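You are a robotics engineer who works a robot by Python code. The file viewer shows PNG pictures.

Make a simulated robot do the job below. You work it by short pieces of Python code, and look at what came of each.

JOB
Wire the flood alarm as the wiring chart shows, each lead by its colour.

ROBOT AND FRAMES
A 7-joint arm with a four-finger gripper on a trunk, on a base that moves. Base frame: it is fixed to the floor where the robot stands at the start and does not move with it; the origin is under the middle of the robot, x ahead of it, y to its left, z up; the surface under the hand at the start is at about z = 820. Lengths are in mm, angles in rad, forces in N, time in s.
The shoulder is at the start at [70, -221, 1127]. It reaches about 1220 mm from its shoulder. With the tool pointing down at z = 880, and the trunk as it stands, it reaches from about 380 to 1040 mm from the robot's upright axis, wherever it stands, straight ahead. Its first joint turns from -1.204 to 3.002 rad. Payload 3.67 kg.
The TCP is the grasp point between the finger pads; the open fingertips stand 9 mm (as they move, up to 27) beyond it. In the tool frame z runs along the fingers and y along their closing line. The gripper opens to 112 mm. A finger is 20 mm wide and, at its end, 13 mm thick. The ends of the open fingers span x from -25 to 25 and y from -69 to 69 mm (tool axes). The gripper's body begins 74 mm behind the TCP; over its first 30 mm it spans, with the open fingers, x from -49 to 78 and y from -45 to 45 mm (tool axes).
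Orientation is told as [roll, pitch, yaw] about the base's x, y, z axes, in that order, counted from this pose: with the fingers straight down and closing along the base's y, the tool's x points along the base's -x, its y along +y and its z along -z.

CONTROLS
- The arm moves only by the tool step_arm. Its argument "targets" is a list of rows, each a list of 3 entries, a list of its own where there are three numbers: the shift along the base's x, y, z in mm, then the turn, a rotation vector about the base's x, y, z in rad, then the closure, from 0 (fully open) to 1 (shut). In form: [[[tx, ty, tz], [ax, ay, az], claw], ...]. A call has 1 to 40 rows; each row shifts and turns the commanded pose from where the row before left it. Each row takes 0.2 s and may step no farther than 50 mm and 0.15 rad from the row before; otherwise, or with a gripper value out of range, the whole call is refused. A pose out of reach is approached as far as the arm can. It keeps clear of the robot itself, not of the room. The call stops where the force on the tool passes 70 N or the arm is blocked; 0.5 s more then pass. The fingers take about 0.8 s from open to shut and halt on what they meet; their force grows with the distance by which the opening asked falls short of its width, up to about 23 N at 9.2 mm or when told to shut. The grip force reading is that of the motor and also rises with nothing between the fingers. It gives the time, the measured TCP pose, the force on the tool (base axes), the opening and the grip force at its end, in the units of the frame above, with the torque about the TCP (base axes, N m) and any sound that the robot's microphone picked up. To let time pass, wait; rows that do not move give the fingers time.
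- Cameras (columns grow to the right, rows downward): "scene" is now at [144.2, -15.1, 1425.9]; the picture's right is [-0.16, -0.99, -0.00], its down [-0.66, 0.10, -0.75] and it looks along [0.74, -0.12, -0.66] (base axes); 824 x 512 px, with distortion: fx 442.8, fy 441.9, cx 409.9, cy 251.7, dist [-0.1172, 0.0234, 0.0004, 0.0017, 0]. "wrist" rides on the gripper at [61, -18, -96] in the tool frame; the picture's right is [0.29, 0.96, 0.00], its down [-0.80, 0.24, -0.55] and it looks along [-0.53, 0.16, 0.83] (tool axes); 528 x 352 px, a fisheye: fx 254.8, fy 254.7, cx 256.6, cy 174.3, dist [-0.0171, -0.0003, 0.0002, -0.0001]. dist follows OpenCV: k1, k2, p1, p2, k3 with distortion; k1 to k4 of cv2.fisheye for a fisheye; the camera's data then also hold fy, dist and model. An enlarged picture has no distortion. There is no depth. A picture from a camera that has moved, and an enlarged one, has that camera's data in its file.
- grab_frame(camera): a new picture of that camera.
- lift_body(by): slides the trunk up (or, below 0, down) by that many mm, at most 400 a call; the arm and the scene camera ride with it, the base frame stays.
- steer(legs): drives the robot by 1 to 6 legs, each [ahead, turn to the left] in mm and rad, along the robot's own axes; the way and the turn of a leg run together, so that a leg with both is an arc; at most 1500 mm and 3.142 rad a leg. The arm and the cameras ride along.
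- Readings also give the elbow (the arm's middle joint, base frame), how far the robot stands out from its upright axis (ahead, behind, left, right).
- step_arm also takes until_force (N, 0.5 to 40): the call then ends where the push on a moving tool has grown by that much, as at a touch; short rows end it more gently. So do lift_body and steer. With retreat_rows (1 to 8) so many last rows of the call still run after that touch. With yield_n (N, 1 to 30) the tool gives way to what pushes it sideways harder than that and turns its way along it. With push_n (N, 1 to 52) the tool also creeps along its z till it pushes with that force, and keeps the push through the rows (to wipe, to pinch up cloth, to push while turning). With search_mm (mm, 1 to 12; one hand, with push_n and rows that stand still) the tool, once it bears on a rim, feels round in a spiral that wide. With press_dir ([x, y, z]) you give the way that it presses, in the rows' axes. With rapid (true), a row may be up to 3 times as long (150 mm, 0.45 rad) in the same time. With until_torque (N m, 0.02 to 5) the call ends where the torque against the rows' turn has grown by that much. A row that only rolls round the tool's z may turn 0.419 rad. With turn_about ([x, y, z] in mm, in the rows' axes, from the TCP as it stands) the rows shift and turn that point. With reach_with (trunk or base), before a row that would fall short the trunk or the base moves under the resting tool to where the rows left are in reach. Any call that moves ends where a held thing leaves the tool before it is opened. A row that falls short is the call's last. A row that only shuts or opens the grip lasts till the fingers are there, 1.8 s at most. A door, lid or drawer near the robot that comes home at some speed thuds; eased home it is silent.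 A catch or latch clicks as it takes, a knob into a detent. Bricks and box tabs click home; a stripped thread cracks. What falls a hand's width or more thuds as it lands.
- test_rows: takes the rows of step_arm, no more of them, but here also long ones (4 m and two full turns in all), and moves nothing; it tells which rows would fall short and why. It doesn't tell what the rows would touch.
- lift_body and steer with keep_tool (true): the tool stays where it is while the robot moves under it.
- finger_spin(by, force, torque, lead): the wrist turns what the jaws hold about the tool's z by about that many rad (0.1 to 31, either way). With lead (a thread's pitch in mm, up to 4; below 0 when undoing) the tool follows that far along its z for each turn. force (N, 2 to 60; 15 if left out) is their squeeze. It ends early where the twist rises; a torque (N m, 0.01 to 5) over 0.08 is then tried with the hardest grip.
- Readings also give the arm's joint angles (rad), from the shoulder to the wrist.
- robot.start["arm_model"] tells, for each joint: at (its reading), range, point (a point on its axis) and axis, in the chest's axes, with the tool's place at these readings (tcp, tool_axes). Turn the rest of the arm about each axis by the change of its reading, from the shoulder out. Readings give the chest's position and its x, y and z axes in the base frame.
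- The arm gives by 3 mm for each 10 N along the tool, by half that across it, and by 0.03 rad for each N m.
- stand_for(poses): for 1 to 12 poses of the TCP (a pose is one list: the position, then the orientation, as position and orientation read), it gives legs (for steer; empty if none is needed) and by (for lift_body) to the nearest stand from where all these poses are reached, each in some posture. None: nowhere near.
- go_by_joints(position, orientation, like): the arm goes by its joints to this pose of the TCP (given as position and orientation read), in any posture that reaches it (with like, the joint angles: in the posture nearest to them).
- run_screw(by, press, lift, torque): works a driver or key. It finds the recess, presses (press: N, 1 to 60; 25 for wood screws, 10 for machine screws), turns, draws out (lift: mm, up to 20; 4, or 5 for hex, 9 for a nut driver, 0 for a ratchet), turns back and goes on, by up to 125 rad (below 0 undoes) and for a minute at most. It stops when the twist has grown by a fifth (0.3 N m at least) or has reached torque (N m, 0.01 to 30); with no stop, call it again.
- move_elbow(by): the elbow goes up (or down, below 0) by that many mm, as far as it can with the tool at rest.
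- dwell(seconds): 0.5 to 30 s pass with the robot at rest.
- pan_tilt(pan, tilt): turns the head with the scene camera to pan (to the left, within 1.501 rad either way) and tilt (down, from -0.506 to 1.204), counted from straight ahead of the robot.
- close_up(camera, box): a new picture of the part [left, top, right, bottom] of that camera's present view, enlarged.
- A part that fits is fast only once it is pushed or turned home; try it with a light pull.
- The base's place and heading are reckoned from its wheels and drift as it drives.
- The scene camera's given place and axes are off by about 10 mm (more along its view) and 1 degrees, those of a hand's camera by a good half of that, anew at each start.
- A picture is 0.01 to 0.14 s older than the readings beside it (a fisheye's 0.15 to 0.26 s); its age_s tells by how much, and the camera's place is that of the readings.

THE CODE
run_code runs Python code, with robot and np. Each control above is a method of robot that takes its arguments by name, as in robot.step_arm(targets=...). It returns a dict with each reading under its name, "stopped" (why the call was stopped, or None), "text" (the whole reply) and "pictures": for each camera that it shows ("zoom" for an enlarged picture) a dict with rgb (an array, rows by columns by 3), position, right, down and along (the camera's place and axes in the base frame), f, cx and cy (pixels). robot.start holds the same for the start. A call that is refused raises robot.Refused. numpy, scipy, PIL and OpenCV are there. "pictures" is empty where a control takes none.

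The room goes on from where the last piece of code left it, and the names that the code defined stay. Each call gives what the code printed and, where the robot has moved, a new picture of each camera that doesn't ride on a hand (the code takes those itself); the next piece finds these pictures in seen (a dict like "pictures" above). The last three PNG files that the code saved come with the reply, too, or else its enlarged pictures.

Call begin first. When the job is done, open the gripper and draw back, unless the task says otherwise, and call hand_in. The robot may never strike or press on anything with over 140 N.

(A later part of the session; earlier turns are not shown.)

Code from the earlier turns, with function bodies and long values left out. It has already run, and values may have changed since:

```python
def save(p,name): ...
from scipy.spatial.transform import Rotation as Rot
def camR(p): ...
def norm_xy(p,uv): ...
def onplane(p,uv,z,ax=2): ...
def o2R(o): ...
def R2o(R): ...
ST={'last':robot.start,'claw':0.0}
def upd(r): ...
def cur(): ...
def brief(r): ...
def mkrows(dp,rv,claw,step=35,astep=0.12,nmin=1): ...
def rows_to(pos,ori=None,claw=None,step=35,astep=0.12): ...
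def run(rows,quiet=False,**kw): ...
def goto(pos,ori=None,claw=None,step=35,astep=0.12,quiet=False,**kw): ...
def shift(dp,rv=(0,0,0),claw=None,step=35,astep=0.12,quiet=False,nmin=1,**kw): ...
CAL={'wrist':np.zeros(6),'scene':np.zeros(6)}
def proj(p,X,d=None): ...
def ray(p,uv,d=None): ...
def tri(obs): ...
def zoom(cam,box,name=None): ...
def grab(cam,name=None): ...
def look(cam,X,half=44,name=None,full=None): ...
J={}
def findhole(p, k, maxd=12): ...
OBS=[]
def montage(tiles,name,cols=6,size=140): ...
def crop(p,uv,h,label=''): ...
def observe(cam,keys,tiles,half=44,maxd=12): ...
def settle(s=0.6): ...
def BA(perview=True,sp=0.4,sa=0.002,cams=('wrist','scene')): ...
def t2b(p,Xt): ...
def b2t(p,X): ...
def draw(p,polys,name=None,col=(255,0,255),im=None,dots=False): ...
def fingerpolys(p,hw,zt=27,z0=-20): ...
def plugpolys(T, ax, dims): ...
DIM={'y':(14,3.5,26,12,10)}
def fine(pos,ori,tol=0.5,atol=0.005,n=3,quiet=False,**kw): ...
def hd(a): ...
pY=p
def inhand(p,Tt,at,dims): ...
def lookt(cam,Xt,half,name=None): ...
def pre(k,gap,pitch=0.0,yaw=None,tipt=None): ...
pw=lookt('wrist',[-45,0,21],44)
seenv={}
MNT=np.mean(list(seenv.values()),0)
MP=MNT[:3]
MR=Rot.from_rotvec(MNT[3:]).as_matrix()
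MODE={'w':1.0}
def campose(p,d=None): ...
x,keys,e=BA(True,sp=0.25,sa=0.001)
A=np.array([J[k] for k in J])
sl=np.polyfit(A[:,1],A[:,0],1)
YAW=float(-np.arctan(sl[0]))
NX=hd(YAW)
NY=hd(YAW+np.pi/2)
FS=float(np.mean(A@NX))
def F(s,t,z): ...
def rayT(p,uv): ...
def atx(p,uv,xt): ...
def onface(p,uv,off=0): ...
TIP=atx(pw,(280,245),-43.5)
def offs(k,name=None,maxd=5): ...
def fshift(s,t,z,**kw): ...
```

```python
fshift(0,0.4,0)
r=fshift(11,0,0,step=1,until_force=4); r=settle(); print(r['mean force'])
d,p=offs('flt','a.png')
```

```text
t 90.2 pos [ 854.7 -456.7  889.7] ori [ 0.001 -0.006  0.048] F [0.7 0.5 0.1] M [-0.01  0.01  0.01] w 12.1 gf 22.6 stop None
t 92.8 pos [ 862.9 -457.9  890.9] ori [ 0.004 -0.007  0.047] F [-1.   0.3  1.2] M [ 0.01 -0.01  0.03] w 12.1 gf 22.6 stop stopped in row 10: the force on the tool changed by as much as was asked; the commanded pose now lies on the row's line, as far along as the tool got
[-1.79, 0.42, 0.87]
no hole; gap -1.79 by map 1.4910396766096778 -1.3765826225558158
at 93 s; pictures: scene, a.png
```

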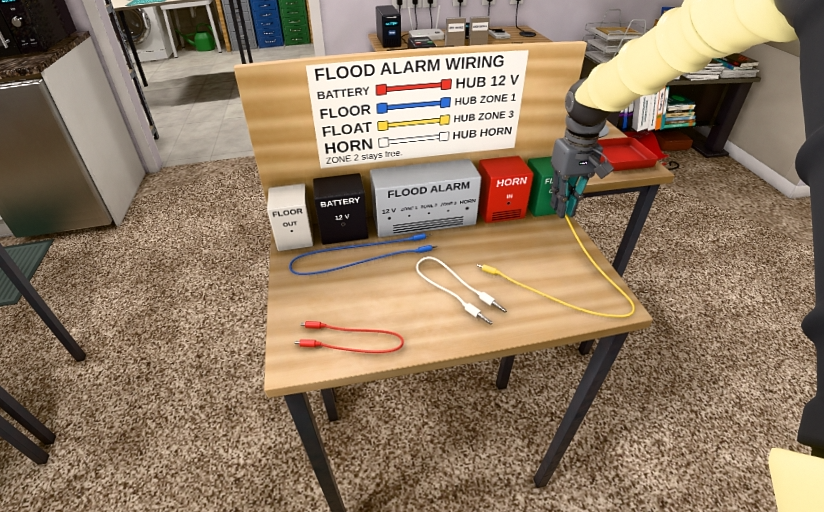

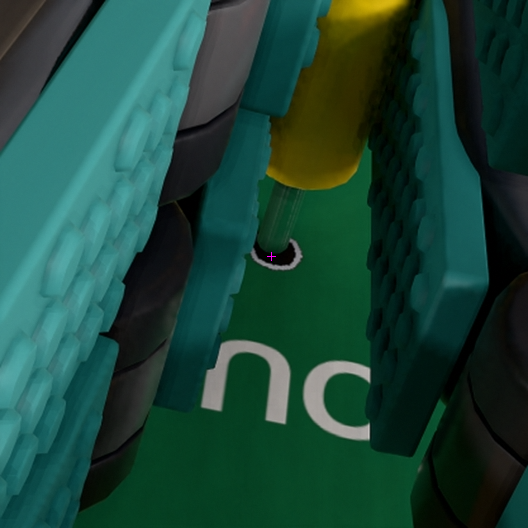

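```python
fshift(0,0.3,0.8); r=settle(); print(r['mean force'])
r=fshift(6,0,0,step=1,until_force=8); print(r['text']); r=settle(); print(r['mean force'])
d,p=offs('flt','a.png')
```

```text
t 93.8 pos [ 862.9 -457.9  890.9] ori [ 0.004 -0.007  0.047] F [-2.2 -0.7  1.6] M [ 0.01 -0.02 -0.01] w 12.1 gf 23.1 stop None
[-1.77, -0.89, 1.48]
t 96.0 pos [ 867.2 -457.2  891.6] ori [ 0.002 -0.006  0.048] F [-3.5  0.5  3. ] M [-0.04 -0.03  0.06] w 12.1 gf 22.6 stop None
time_s: 96.0
position: [867.2, -457.2, 891.6]
orientation: [0.002, -0.006, 0.048]
ft_force: [-3.5, 0.5, 3.0]
moment: [-0.04, -0.03, 0.06]
grip_width: 12.1
gripper_force: 22.6
joint angles: [2.222, 0.405, 0.061, 1.339, -0.374, -0.885, -0.096]
elbow: [473.9, -426.0, 1389.8]
joints allow a turn about the tool's z of: [3.84, -3.316]
trunk travel left (down, up): [-575.0, 265.0]
robot x, y, heading: [-2.7, -1.8, -0.004]
stands out: [922.0, 280.0, 300.0, 514.0]
chest position: [-0.4, -0.3, 1127.3]
chest axes: [[1.0, -0.0001, 0.0], [0.0001, 1.0, 0.0003], [0.0, -0.0003, 1.0]]
head pan, tilt: [-0.157, 0.724]
[-3.06, 0.22, 2.35]
no hole; gap -6.1 by map 0.9939541065295372 -2.0305783218152555
at 97 s; pictures: scene, a.png
```

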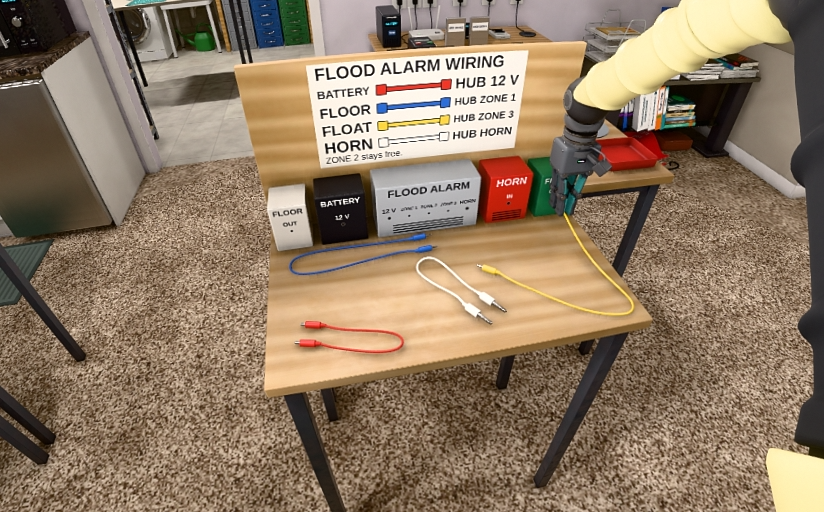

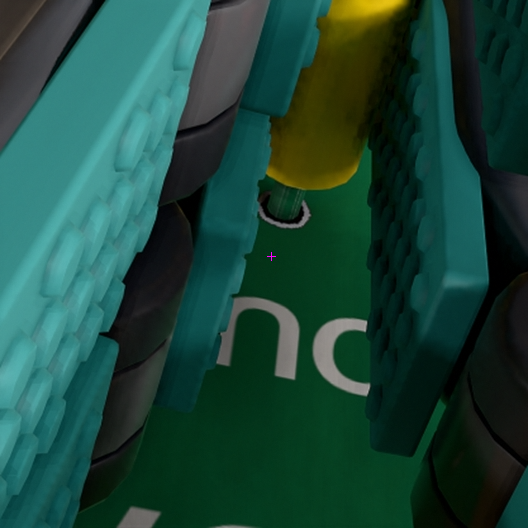

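```python
def snd(r):
    ex=[l for l in r['text'].split('\n') if any(w in l.lower() for w in ('sound','click','thud','heard','micro'))]
    if ex: print('  SOUND:',ex)
def run(rows,quiet=False,**kw):
    for i in range(0,len(rows),40):
        r=upd(robot.step_arm(targets=rows[i:i+40],**kw)); snd(r)
        ST['claw']=rows[min(i+39,len(rows)-1)][2]
        if r['stopped']: break
    if not quiet: brief(r)
    return r
def settle(s=0.6):
    r=upd(robot.dwell(seconds=s)); snd(r); return r
def gapnow(): return FS-NX@t2b({'tcp':cur()},TIP)
fshift(0,0,0.7); r=settle(); print(r['mean force'])
for i in range(6):
    r=fshift(2,0,0,step=1,until_force=14); r2=settle(); print(gapnow(),r2['mean force'])
    if r['stopped'] or r2['mean force'][0]<-14: break
d,p=offs('flt','a.png'); lookt('scene',[-30,0,21],68,'b.png')
```

```text
t 96.9 pos [ 867.2 -457.2  891.7] ori [ 0.002 -0.004  0.05 ] F [-2.6  0.9  0.2] M [0.02 0.05 0.03] w 12.1 gf 22.6 stop None
[-2.63, 0.76, 0.5]
t 98.1 pos [ 868.7 -454.4  891.5] ori [ 0.002 -0.001  0.046] F [-3.8  0.9  0. ] M [-0.01  0.05  0.04] w 12.1 gf 22.8 stop None
-7.634905662189794 [-3.73, 0.31, 0.45]
t 99.3 pos [ 868.8 -455.8  892.5] ori [0.003 0.002 0.05 ] F [-9.2  1.6  0.6] M [0.04 0.16 0.03] w 12.1 gf 22.7 stop None
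-7.643407996406154 [-7.9, 0.7, 0.62]
t 100.6 pos [ 870.5 -455.9  891.3] ori [0.003 0.002 0.05 ] F [-10.6   1.3   0.9] M [0.03 0.18 0.05] w 12.1 gf 23.2 stop None
-9.29763550741734 [-11.2, 0.85, 2.18]
  SOUND: ['heard: snap']
t 101.8 pos [ 873.2 -455.6  891.3] ori [0.003 0.    0.05 ] F [-9.4  1.5  2.5] M [0.03 0.1  0.02] w 12.1 gf 22.8 stop None
-12.147746704941028 [-8.8, 1.21, 1.7]
t 103.0 pos [ 874.1 -455.7  891.4] ori [0.003 0.    0.05 ] F [-9.5  0.2  2.8] M [0.03 0.12 0.05] w 12.1 gf 22.5 stop None
-13.041892322750073 [-8.74, 0.46, 2.01]
t 104.3 pos [ 874.3 -455.7  891.6] ori [0.003 0.006 0.05 ] F [-16.4   1.4   1.7] M [0.05 0.28 0.11] w 12.1 gf 22.5 stop None
-13.02449790405501 [-15.89, 1.47, 2.06]
no hole; gap -13.02 by map -0.26887881294333255 -1.5097612587690037
at 105 s; pictures: scene, a.png, b.png
```

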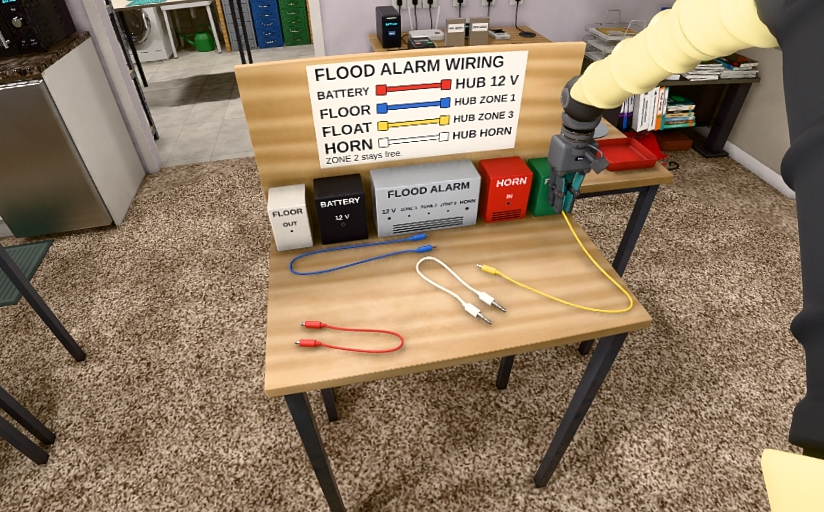

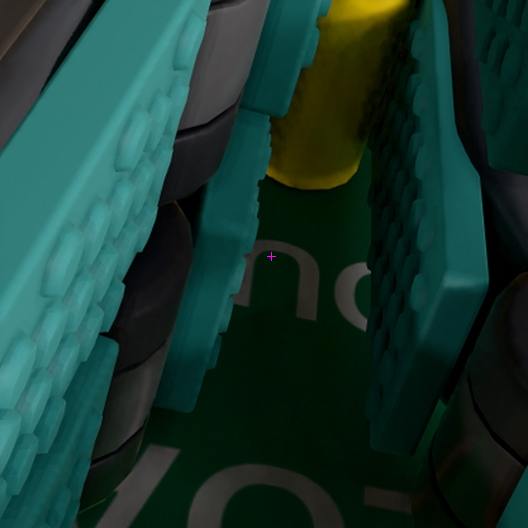

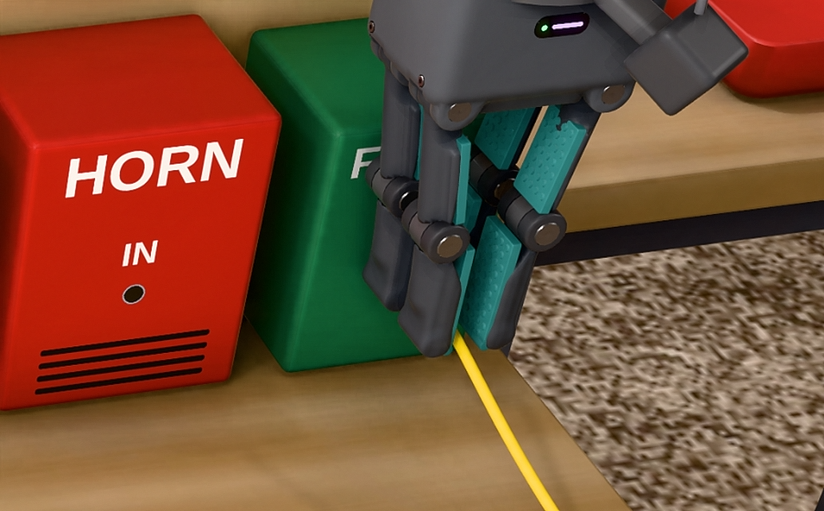

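```python
for i in range(7):
    fshift(-1.0,0,0,quiet=True); r2=settle(); print(round(gapnow(),2),r2['mean force'])
    if r2['mean force'][0]>2.0: break
fshift(0.6,0,0,quiet=True); r2=settle(); print(round(gapnow(),2),r2['mean force'])
shift([0,0,0],claw=0.78,nmin=3)
fshift(-4,0,0); fshift(-10,0,45,step=12); settle()
goto(cur()[0]+[-40,0,40],[0,0,YAW],claw=0.5); settle()
p=look('wrist',J['flt']-NX*10,44); draw(p,plugpolys(J['flt'],NX,DIM['y'])[:2],'a.png')
p=look('scene',J['flt']-NX*10,68); draw(p,plugpolys(J['flt'],NX,DIM['y'])[:2],'b.png')
```

```text
-13.03 [-13.79, -0.02, 1.31]
-13.12 [-10.29, 2.11, 1.28]
-13.06 [-7.07, 1.33, 1.23]
-13.06 [-4.16, 1.31, 1.66]
-12.96 [-1.47, 1.68, -0.49]
-12.98 [2.22, 1.44, 0.75]
-13.01 [-0.25, 2.17, -0.47]
t 112.9 pos [ 874.5 -456.7  892.1] ori [-0.005 -0.001  0.048] F [-0.6  0.3 -0.9] M [0.02 0.   0.  ] w 24.9 gf 0.1 stop None
t 113.5 pos [ 870.7 -456.8  891.7] ori [-0.005 -0.001  0.048] F [-0.1  0.1 -0.4] M [0.01 0.   0.01] w 24.9 gf 0.0 stop None
t 114.6 pos [ 860.1 -455.5  935.4] ori [-0.005 -0.003  0.048] F [-0.3  0.3  0.1] M [0.01 0.   0.02] w 24.9 gf 0.1 stop None
t 116.2 pos [ 819.6 -455.8  975.4] ori [0.006 0.    0.049] F [ 0.6 -0.5  0.1] M [ 0.05  0.04 -0.02] w 55.7 gf 0.0 stop None
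at 117 s; pictures: scene, a.png, b.png
```

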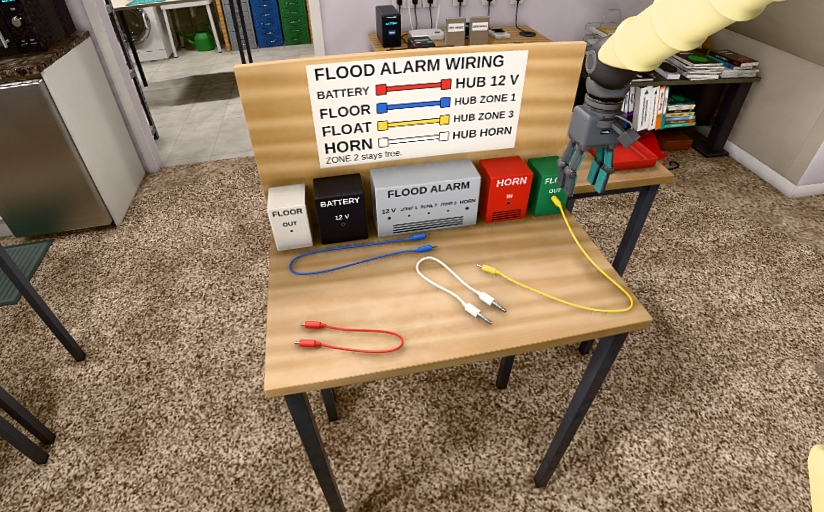

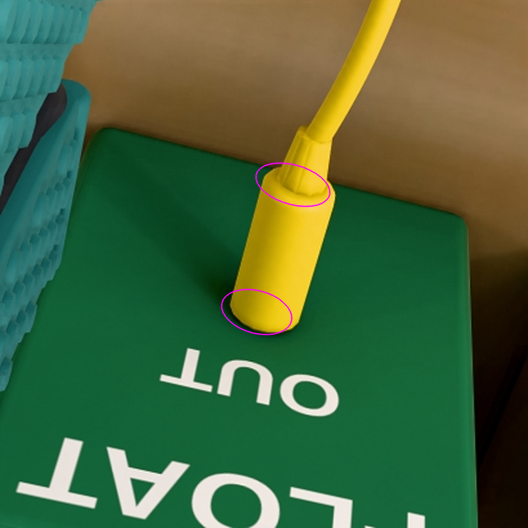

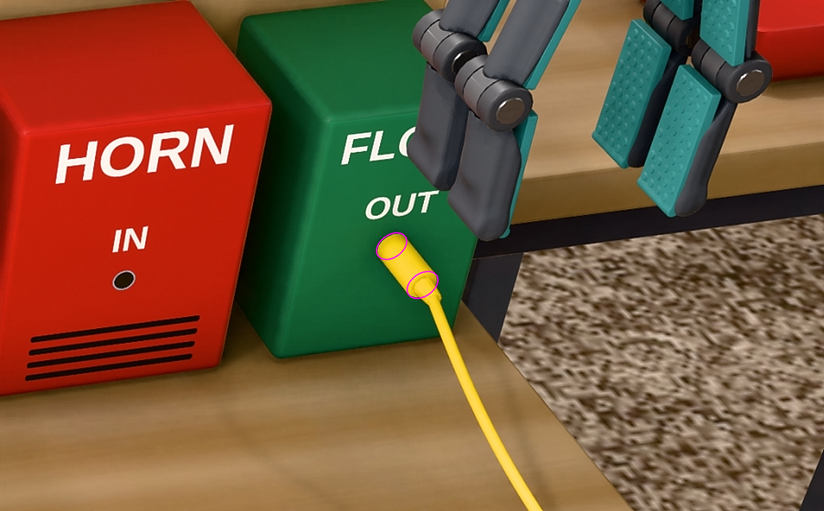

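```python
def hover(T,h,dims,fx=31,z=868,claw=0.75,zs=930):
    ax=hd(h); G=T-fx*ax
    p0,_=cur()
    if p0[2]<zs-5: goto([p0[0],p0[1],zs],quiet=True)
    goto([G[0],G[1],max(zs,905)],[0,0,h],claw=claw,quiet=True)
    goto([G[0],G[1],z],[0,0,h],step=15,quiet=True); r=settle(); brief(r)
    MODE['w']=0.5
    p=look('wrist',T-10*ax,55); draw(p,plugpolys(T,ax,dims),'a.png')
    q=look('scene',T-10*ax,68); draw(q,plugpolys(T,ax,dims),'b.png')
    MODE['w']=1.0
    return p,q
h=0.913; T=np.array([763.5,-241.7,826.2])-14*hd(h)
pw,ps=hover(T,h,DIM['y'],zs=950)
```

```text
t 121.6 pos [ 735.3 -278.   866.8] ori [-0.002 -0.002  0.91 ] F [ 0.1  0.1 -0.5] M [-0.01  0.   -0.01] w 27.6 gf 0.0 stop None
at 122 s; pictures: scene, a.png, b.png
```

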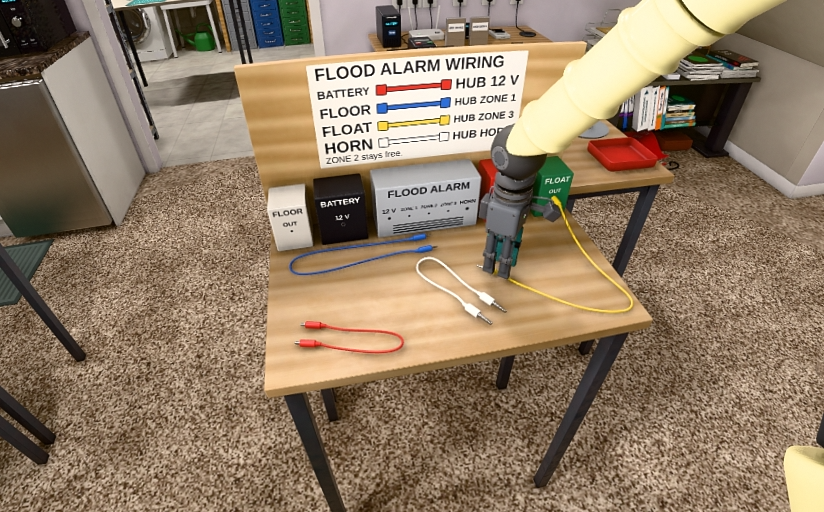

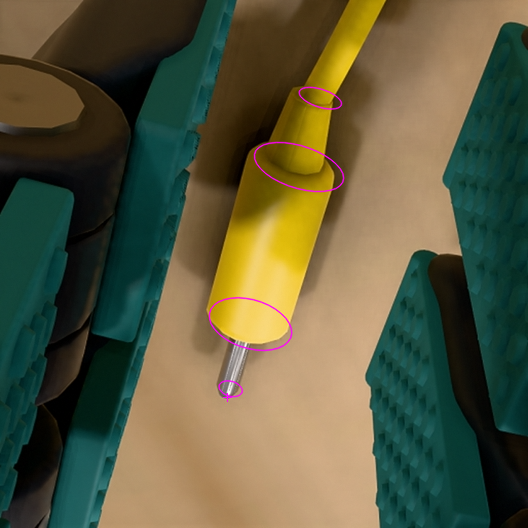

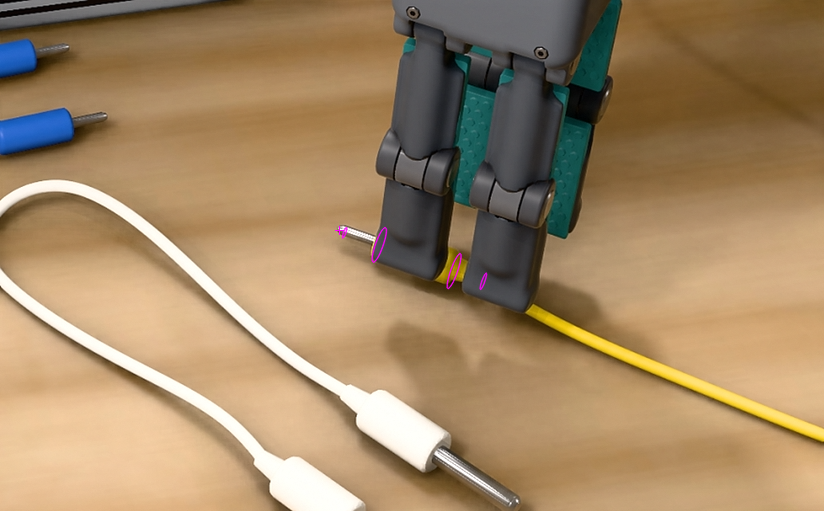

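```python
def descend_grip(pw,uvtip,dims,zc=826.2,fx=31,zg=847.8,pre_claw=None):
    X=onplane(pw,uvtip,zc); Xt=b2t(pw,X); print('tip in tool',Xt)
    o,R=cur(); want=np.array([-(fx+dims[0]),1.0]); d=R@np.array([Xt[0]-want[0],Xt[1]-want[1],0]); d[2]=0
    shift(d,quiet=True); 
    r=shift([0,0,zg-o[2]],step=3,until_force=4); r=settle(); print(r['mean force'])
    if pre_claw is None: pre_claw=1-(dims[3]+4)/112
    shift([0,0,0],claw=pre_claw,nmin=2,quiet=True); shift([0,0,0],claw=1.0,nmin=3,quiet=True); brief(settle())
def show_inhand(dims,fx=31,zt=21):
    pw=lookt('wrist',[-fx-dims[0]/2,1,zt],44); draw(pw,inhand(pw,[-fx,1,zt],[-1,0,0],dims),'a.png')
    ps=lookt('scene',[-25,0,zt],68); draw(ps,inhand(ps,[-fx,1,zt],[-1,0,0],dims),'b.png')
    return pw,ps
descend_grip(pw,(226,398),DIM['y'])
shift([0,0,44],step=12); settle()
pw,ps=show_inhand(DIM['y'])
```

```text
tip in tool [-46.237   0.196  40.692]
t 123.9 pos [ 737.2 -278.4  849.6] ori [-0.002 -0.002  0.91 ] F [-0.1  0.5 -0.2] M [ 0.    0.01 -0.01] w 27.6 gf 0.0 stop None
[0.28, -0.38, -0.14]
t 126.8 pos [ 737.  -278.2  849.5] ori [-0.001 -0.002  0.91 ] F [ 0.   0.5 -0.3] M [ 0.01 -0.02  0.  ] w 12.0 gf 22.3 stop None
t 128.0 pos [ 736.7 -278.7  892. ] ori [-0.001 -0.002  0.91 ] F [ 0.9  0.1 -0.1] M [-0.01  0.01 -0.04] w 12.0 gf 22.7 stop None
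at 129 s; pictures: scene, a.png, b.png
```

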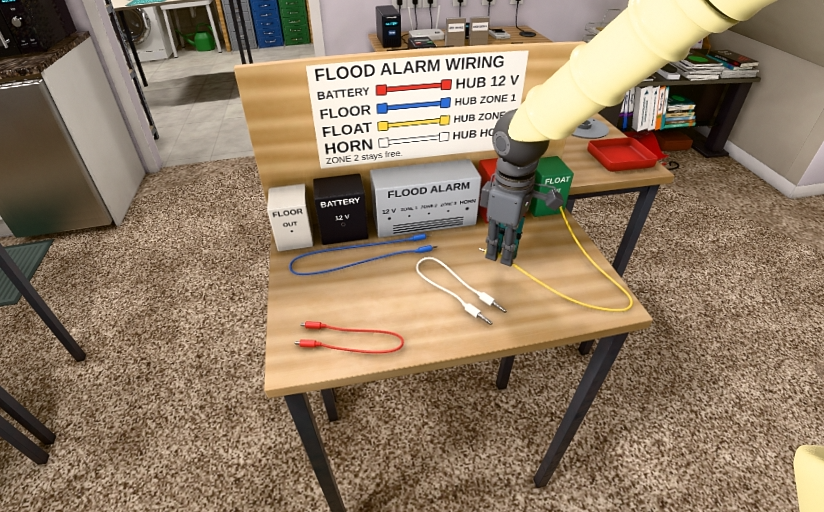

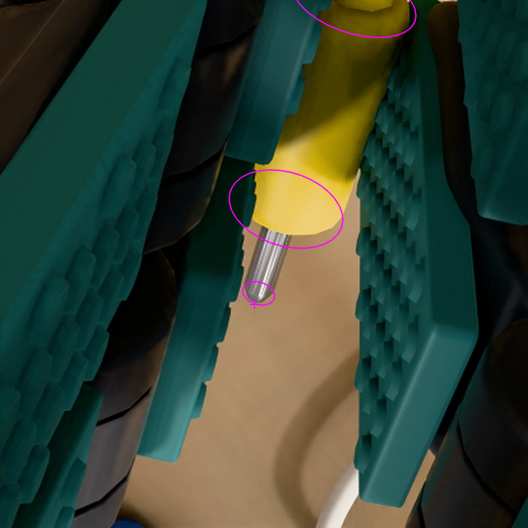

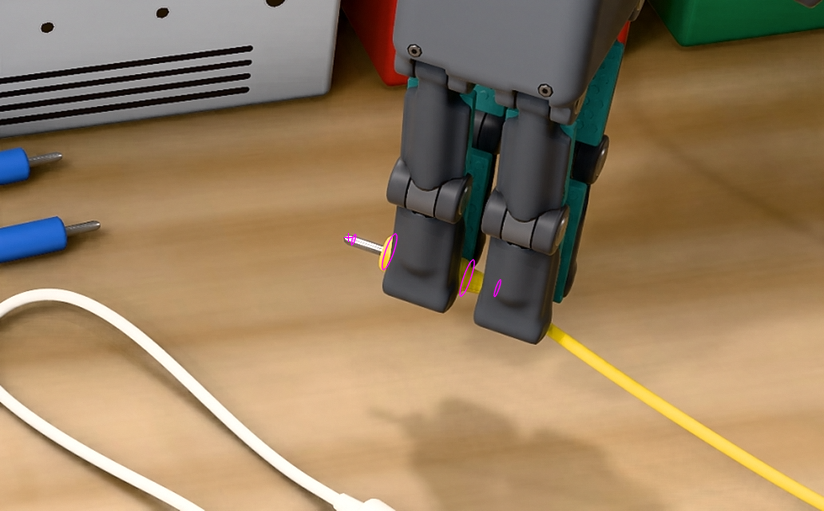

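```python
X,e=tri([(pw,(255,304)),(ps,(344,239))]); print(b2t(pw,X),e)
TIP=atx(pw,(255,304),-46.0); print(TIP)
def approach(k,pitch=0.0,yaw=None,via=True,g=6):
    if via:
        pos,ori=pre(k,40,pitch,yaw); goto(pos+[0,0,8],ori,step=20,astep=0.08)
    pos,ori=pre(k,15,pitch,yaw); goto(pos,ori,step=10,quiet=True); settle()
    d,p=offs(k,'a.png')
    if d is None: return
    fshift(d[0]-g,d[1],d[2],step=4,quiet=True); settle()
    d,p=offs(k,'a.png'); brief(ST['last']); return d
d=approach('z3'); lookt('scene',[-30,0,21],68,'b.png')
```

```text
[-46.136   1.172  22.157] [0.108 0.108]
[-46.      1.199  22.161]
t 131.2 pos [ 807.8 -214.9  899.7] ori [-0.003 -0.001  0.054] F [ 1.  -0.7 -0.3] M [-0.03  0.01  0.03] w 12.0 gf 23.2 stop None
gap,left,up [15.229 -0.065 -0.981]  hole vs map -0.4633069923718641 0.9915156013911428 dia 5.15
gap,left,up [ 6.32   0.837 -0.562]  hole vs map 0.40909776041326046 -0.38995863493767047 dia 4.47
t 134.4 pos [ 840.8 -214.5  892.8] ori [-0.001  0.005  0.046] F [ 0.2  0.1 -0.6] M [-0.01  0.04 -0.01] w 12.0 gf 23.2 stop None
at 134 s; pictures: scene, a.png, b.png
```

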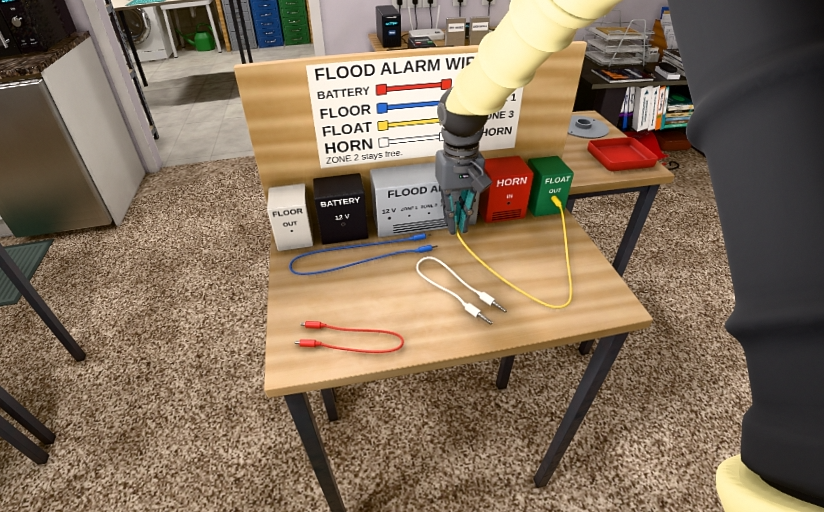

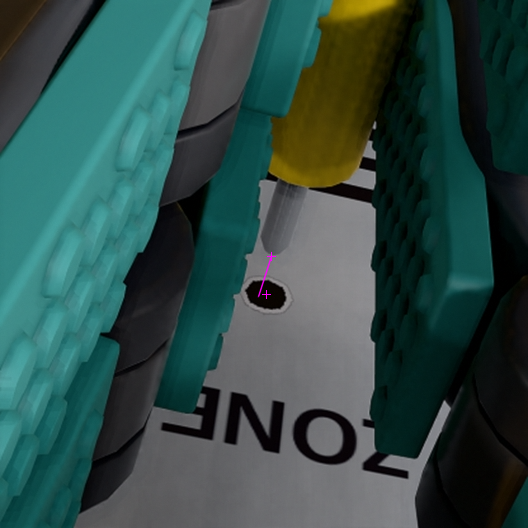

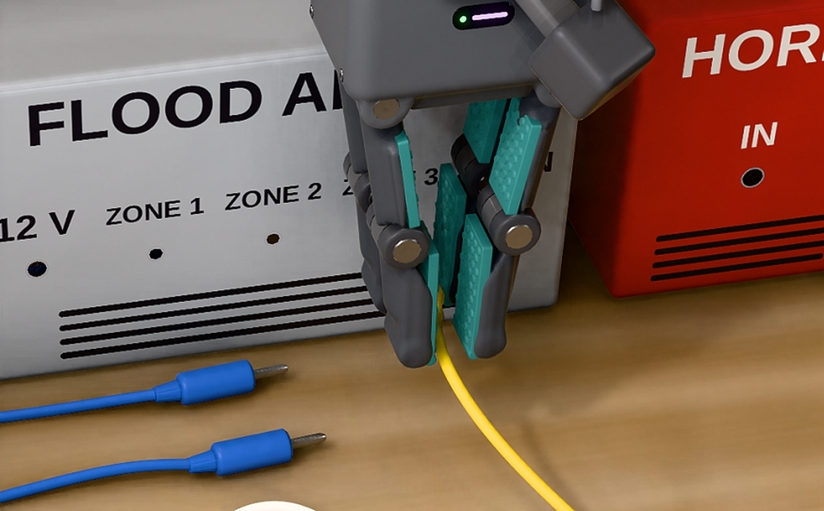

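```python
def enter(k,d,depth=5,uf=5):
    fshift(0,d[1],d[2],quiet=True); settle(0.5)
    r=fshift(d[0]+depth,0,0,step=1,until_force=uf); r2=settle(); print('gap',round(gapnow(),2),r2['mean force'])
    p=lookt('wrist',TIP,44); draw(p,[t2b(p,TIP)],'a.png'); return p
p=enter('z3',d*[1,1,0.7])
```

```text
t 138.0 pos [ 851.4 -213.2  893.3] ori [-0.001  0.005  0.046] F [0.2 1.2 0.6] M [-0.01 -0.02 -0.01] w 12.0 gf 23.2 stop None
gap -4.33 [-1.54, 0.52, 0.65]
at 139 s; pictures: scene, a.png
```

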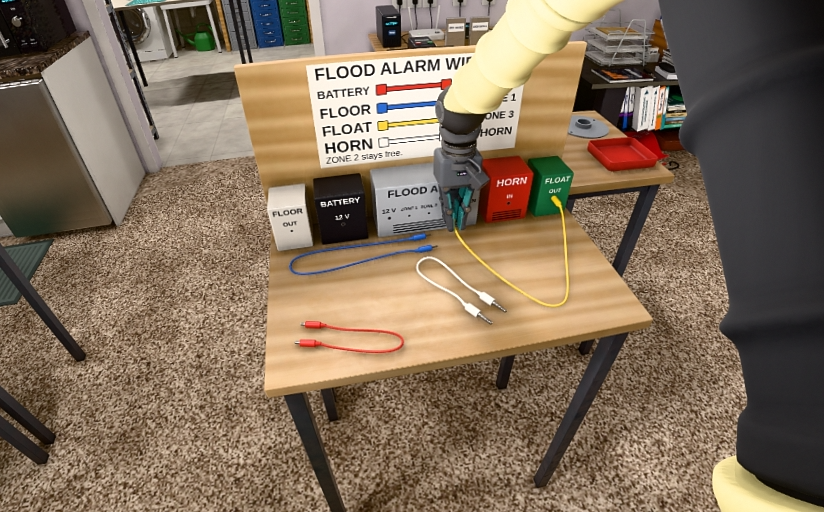

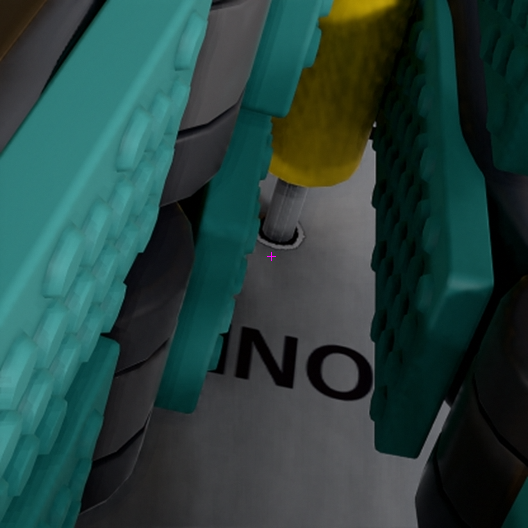

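```python
def home(lp,fmax=17,n=16,st=2):
    snapped=False
    for i in range(n):
        f=np.array(ST['last'].get('mean force',[0,0,0])); lat=np.array([f@NY,f[2]]); c=np.where(np.abs(lat)>1.2,np.clip(lat*0.2,-0.6,0.6),0)
        r=fshift(st,c[0],c[1],step=1.1,until_force=14,quiet=True); r2=settle(); f=np.array(r2['mean force'])
        snapped|=('heard' in r['text'] or 'heard' in r2['text'])
        print(round(gapnow(),2),f,'My',r2['moment'][1],r['stopped'] or '')
        if r['stopped'] or f@NX<-fmax: break
    return snapped
print(home(14)); p=lookt('wrist',TIP,44,'a.png')
```

```text
-6.01 [-4.6   1.58  1.38] My 0.04 
-7.54 [-3.85  0.38  0.83] My 0.02 
-9.95 [-6.02 -0.85  1.52] My 0.08 
-10.41 [-8.3  -0.37 -0.25] My 0.16 
-11.0 [-11.63   1.65   1.6 ] My 0.19 
  SOUND: ['heard: snap']
-14.63 [-8.78  0.65 -1.09] My 0.24 
-15.11 [-13.45  -0.16   0.82] My 0.22 
-15.18 [-17.59  -0.31  -0.78] My 0.35 
True
at 149 s; pictures: scene, a.png
```

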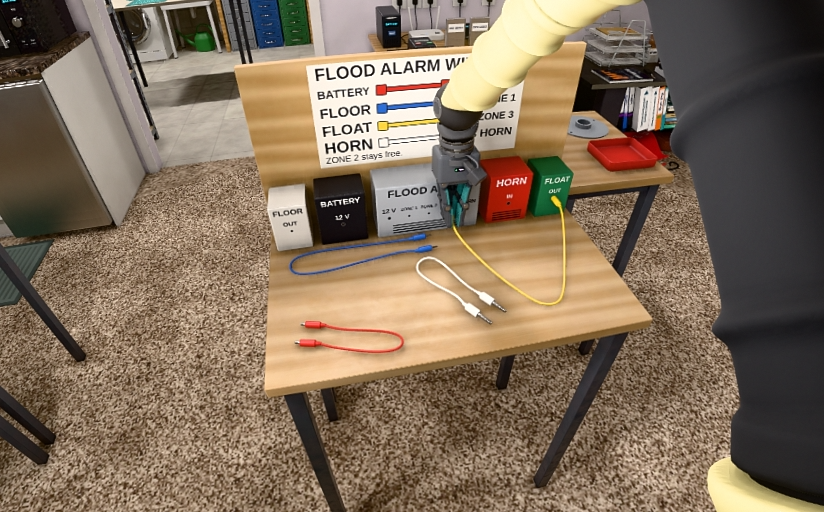

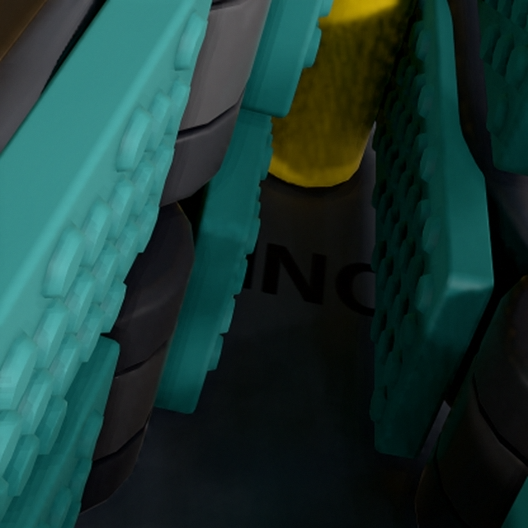

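```python
def release(k,dims,open_w=None):
    for i in range(12):
        f=np.array(ST['last']['mean force'])@NX
        fshift(-2.0 if f<-8 else -1.0,0,0,quiet=True); r2=settle(); print(round(gapnow(),2),r2['mean force'])
        if np.array(r2['mean force'])@NX>1.5: break
    fshift(0.8,0,0,quiet=True); r2=settle(); print(round(gapnow(),2),r2['mean force'])
    if open_w is None: open_w=dims[3]+10
    shift([0,0,0],claw=1-open_w/112,nmin=3)
    fshift(-3,0,0,quiet=True); fshift(-8,0,45,step=12); 
    goto(cur()[0]+[-40,0,40],[0,0,YAW],claw=0.5); settle()
    MODE['w']=0.5
    p=look('wrist',J[k]-NX*10,44); draw(p,plugpolys(J[k],NX,dims)[:2],'a.png'); MODE['w']=1.0
    p=look('scene',J[k]-NX*10,68); draw(p,plugpolys(J[k],NX,dims)[:2],'b.png')
release('z3',DIM['y'])
ps=look('scene',[660,-220,826],68,'c.png')
```

```text
-15.21 [-14.63, 0.19, -0.78]
-15.2 [-8.0, -0.82, 0.69]
-15.3 [-1.42, 0.69, -1.69]
-15.23 [2.24, 1.29, -1.84]
-15.14 [-0.52, 1.42, -1.71]
t 154.7 pos [ 862.6 -213.8  893.7] ori [0.    0.008 0.046] F [-0.8 -0.1  0.6] M [-0.01 -0.03  0.01] w 22.1 gf 0.0 stop None
t 156.5 pos [ 851.3 -213.1  938.5] ori [0.    0.008 0.046] F [0.5 0.7 0.3] M [-0.03 -0.01  0.04] w 22.1 gf 0.0 stop None
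t 157.3 pos [ 810.7 -214.1  978.7] ori [-0.002 -0.003  0.048] F [ 0.2  0.4 -0.1] M [0.01 0.01 0.01] w 56.0 gf 0.0 stop None
at 158 s; pictures: scene, a.png, b.png, c.png
```

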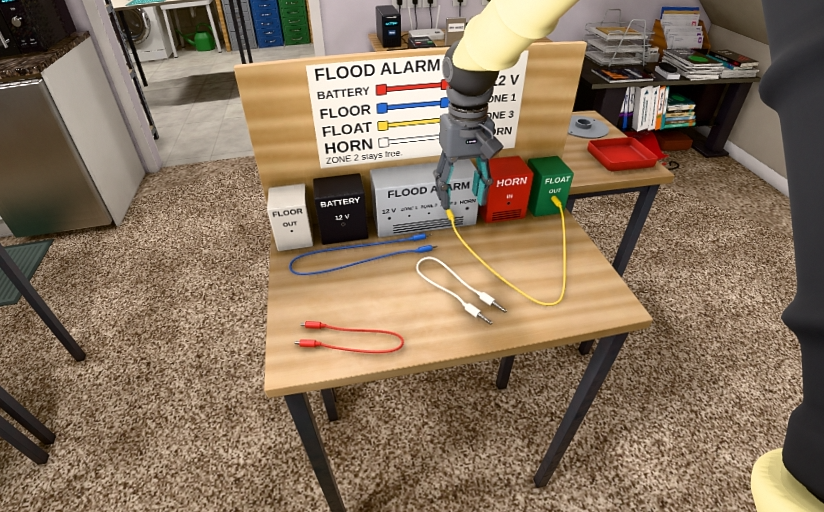

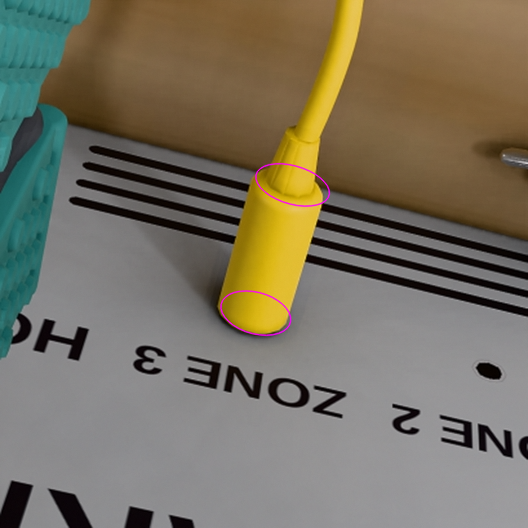

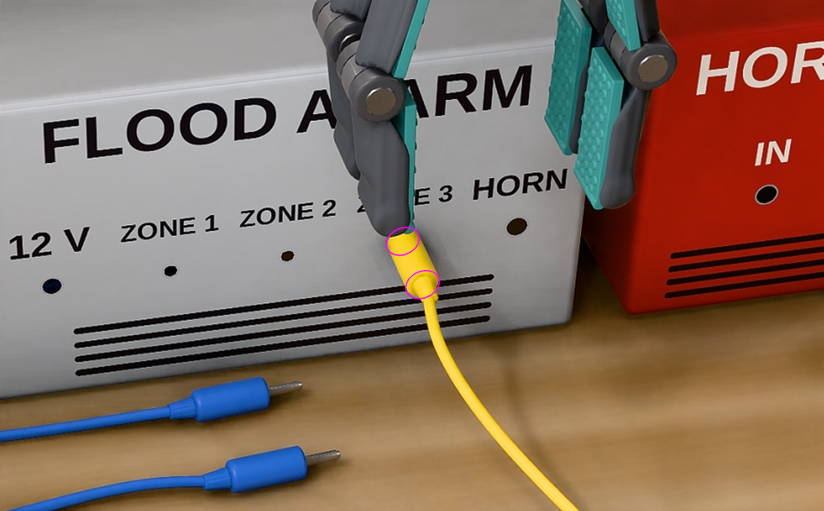

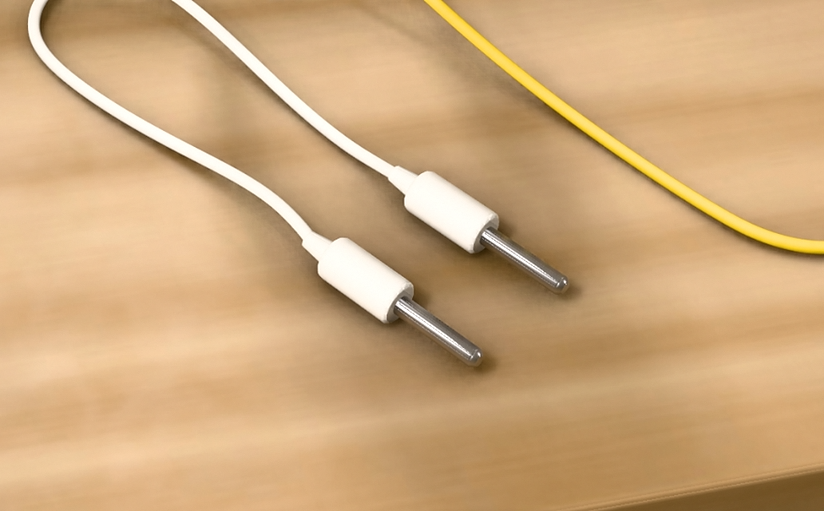

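```python
def plugfrom(p,uvt,uvr,zc,lp):
    tip=onplane(p,uvt,zc); rel=onplane(p,uvr,zc); a=tip-rel; L=np.linalg.norm(a); h=float(np.arctan2(a[1],a[0])); print('tip',tip,'len',round(L,1),'heading',round(h,3)); return tip-hd(h)*lp,h
DIM['w']=(30,6.35,28,15,10)
Tw1,hw1=plugfrom(ps,(564,286),(393,173),827.5,30)
Tw2,hw2=plugfrom(ps,(477,359),(308,238),827.5,30)
draw(ps,plugpolys(Tw1,hd(hw1),DIM['w'])+plugpolys(Tw2,hd(hw2),DIM['w']),'a.png')
def rows_yaw(pos,yaw_to,yaw_from,claw=None,step=35,astep=0.12):
    # vertical tool, explicit unwrapped yaw
    p,R=cur(); 
    if claw is None: claw=ST['claw']
    return mkrows(np.array(pos,float)-p,np.array([0,0,yaw_to-yaw_from]),claw,step,astep)
for T,h in ((Tw1,hw1),(Tw2,hw2)):
  for hh in (h,h+2*np.pi):
    G=T-31*hd(h); G[2]=950
    rows=rows_yaw(G,hh,YAW)+mkrows(np.array([0,0,-100]),np.zeros(3),0.5)
    print(round(hh,2),len(rows),robot.test_rows(targets=rows)['text'])
```

```text
tip [ 638.301 -261.659  827.5  ] len 64.9 heading -2.519
tip [ 615.593 -228.116  827.5  ] len 64.9 heading -2.537
-2.52 25 every row is in reach
3.76 34 every row is in reach
-2.54 25 every row is in reach
3.75 34 every row is in reach
at 158 s; pictures: scene, a.png
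```

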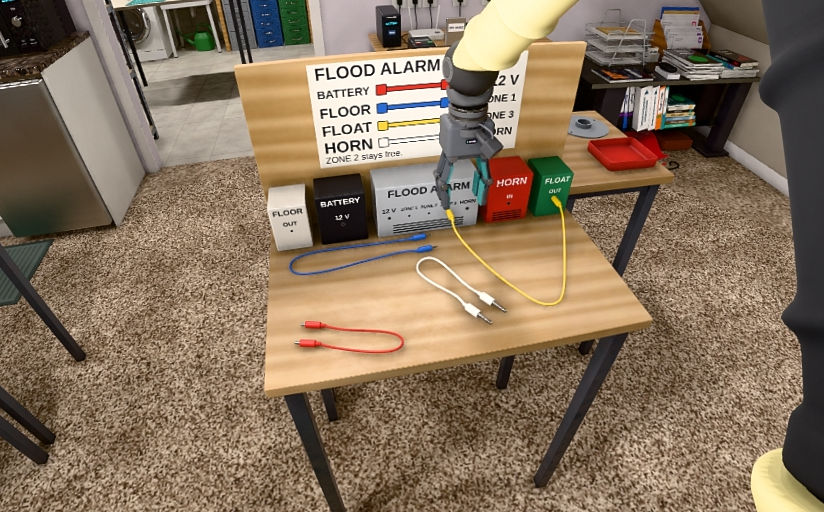

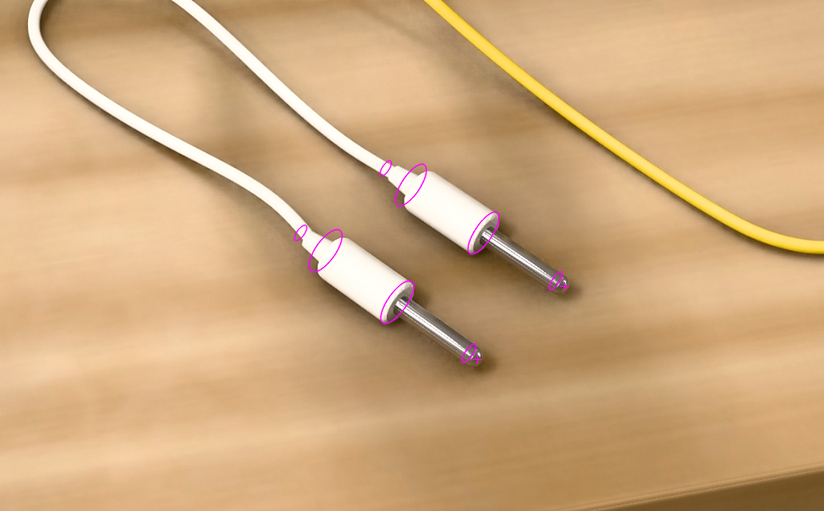

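```python
DIM['w']=(30,6.35,26,15,9)
goto([740,-210,980],[0,0,YAW],claw=0.75)
G=Tw1-31*hd(hw1)
r=run(rows_yaw([G[0],G[1],950],hw1,YAW)); print(r['text'])
if not r['stopped']: pw,ps=hover(Tw1,hw1,DIM['w'],z=871)
```

```text
t 158.9 pos [ 741.4 -208.2  981.5] ori [ 0.007 -0.006  0.046] F [-0.6 -0.7  0.2] M [ 0.01  0.02 -0.03] w 28.1 gf 0.1 stop None
t 163.8 pos [ 686.9 -226.1  949.9] ori [ 0.004 -0.002 -2.52 ] F [-0.2  0.7  0.1] M [ 0.   -0.02  0.  ] w 28.1 gf 0.0 stop None
time_s: 163.8
position: [686.9, -226.1, 949.9]
orientation: [0.004, -0.002, -2.52]
ft_force: [-0.2, 0.7, 0.1]
moment: [0.0, -0.02, 0.0]
grip_width: 28.1
gripper_force: 0.0
joint angles: [2.548, -0.225, -0.182, 1.962, 0.469, -0.665, 2.114]
elbow: [384.3, -112.6, 1531.6]
joints allow a turn about the tool's z of: [0.0, -6.283]
trunk travel left (down, up): [-575.0, 265.0]
robot x, y, heading: [-2.7, -1.8, -0.004]
stands out: [755.0, 280.0, 300.0, 302.0]
chest position: [0.5, -0.4, 1127.5]
chest axes: [[1.0, 0.0, -0.0001], [0.0, 1.0, 0.0003], [0.0001, -0.0003, 1.0]]
head pan, tilt: [-0.157, 0.724]
t 166.3 pos [ 688.9 -225.8  871.5] ori [-0.002  0.003 -2.518] F [0.7 0.  0.1] M [0.01 0.02 0.  ] w 28.1 gf 0.0 stop None
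at 166 s; pictures: scene, a.png, b.png
```

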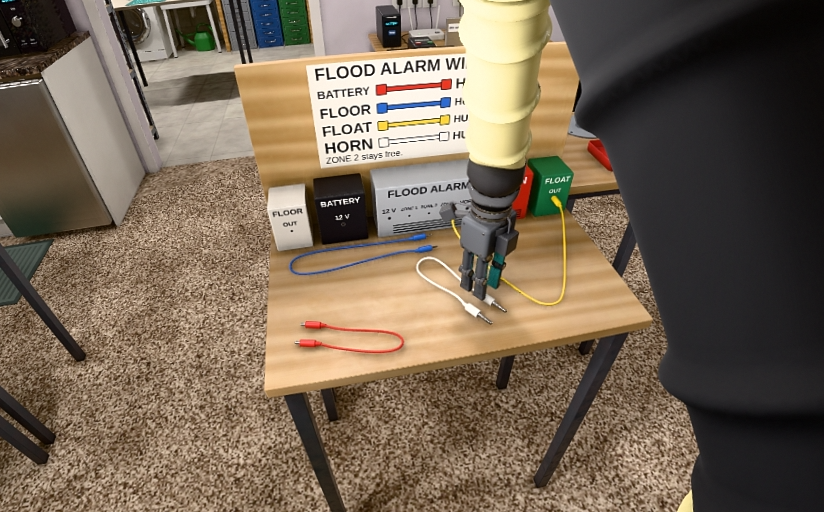

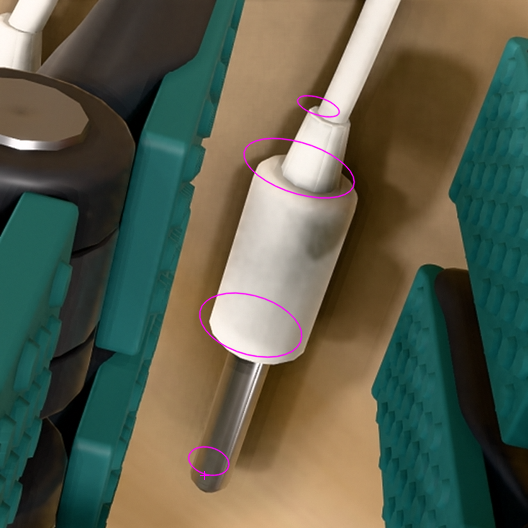

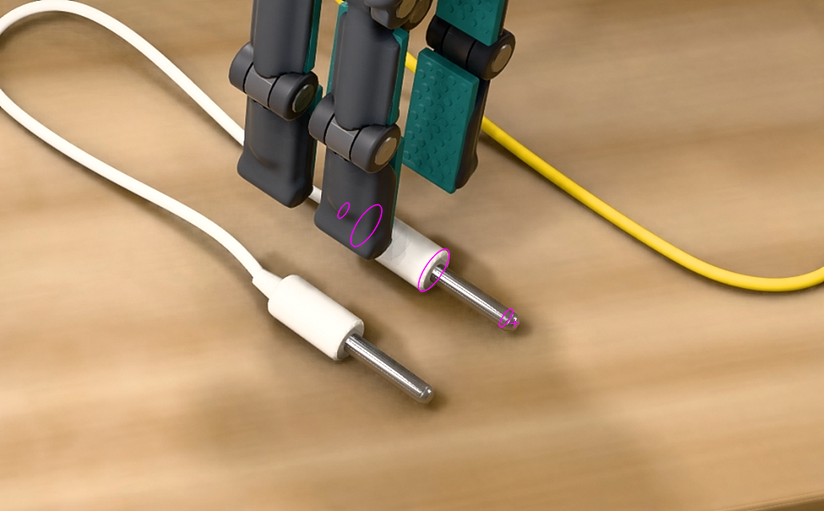

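```python
descend_grip(pw,(205,486),DIM['w'],zc=827.5,zg=847.8)
shift([0,0,44],step=12); settle()
pw,ps=show_inhand(DIM['w'],zt=20.5)
```

```text
tip in tool [-64.657  -0.004  43.806]
t 169.1 pos [ 683.3 -228.   847.3] ori [-0.002  0.002 -2.517] F [0.1 0.1 1.2] M [-0.03 -0.02  0.  ] w 28.1 gf 0.1 stop stopped in row 8: the force on the tool changed by as much as was asked; the commanded pose now lies on the row's line, as far along as the tool got
[-0.09, 0.02, 0.76]
t 172.0 pos [ 683.  -227.7  847.2] ori [-0.002  0.002 -2.517] F [ 0.7  0.7 -0.1] M [-0.02  0.03  0.02] w 14.0 gf 22.8 stop None
t 173.2 pos [ 683.6 -227.7  890.6] ori [-0.002  0.002 -2.517] F [-0.5  0.   0.3] M [-0.01 -0.02  0.  ] w 14.0 gf 22.4 stop None
at 174 s; pictures: scene, a.png, b.png
```

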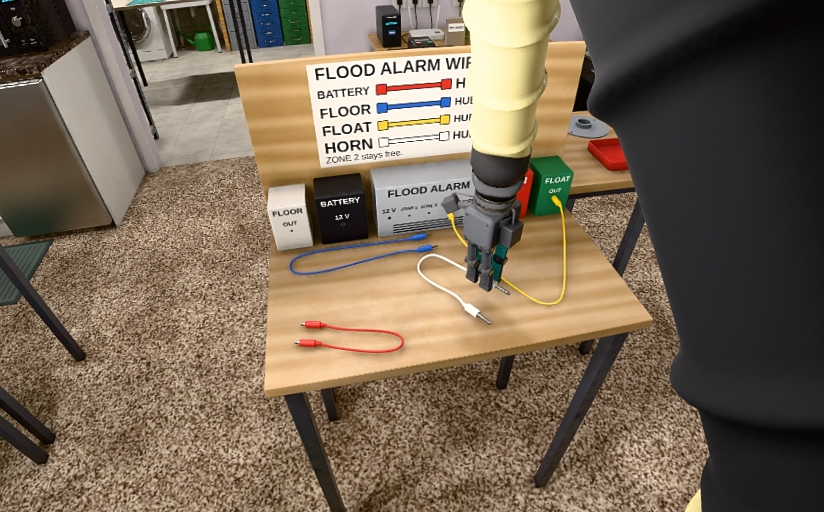

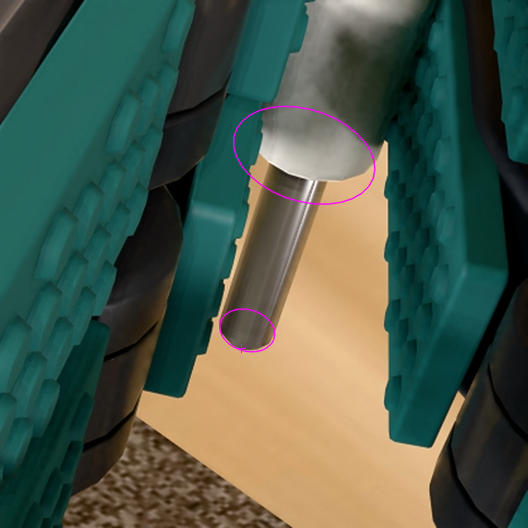

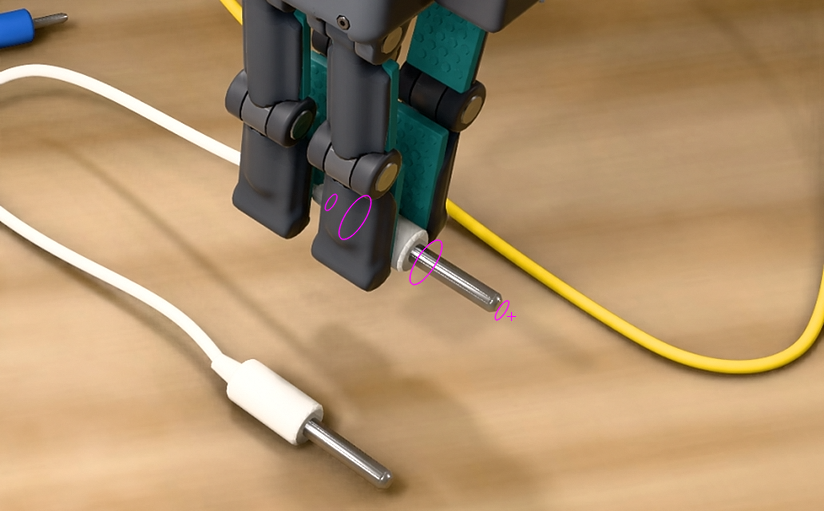

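```python
X,e=tri([(pw,(243,344)),(ps,(497,303))]); Xt=b2t(pw,X); print(Xt,e)
DIM['w']=(30,6.35,26,14,9)
draw(pw,inhand(pw,Xt+[30,0,0],[-1,0,0],DIM['w']),'a.png'); draw(ps,inhand(ps,Xt+[30,0,0],[-1,0,0],DIM['w'])+fingerpolys(ps,7),'b.png')
```

```text
[-56.706   0.318  17.598] [0.464 0.464]
at 174 s; pictures: a.png, b.png
```

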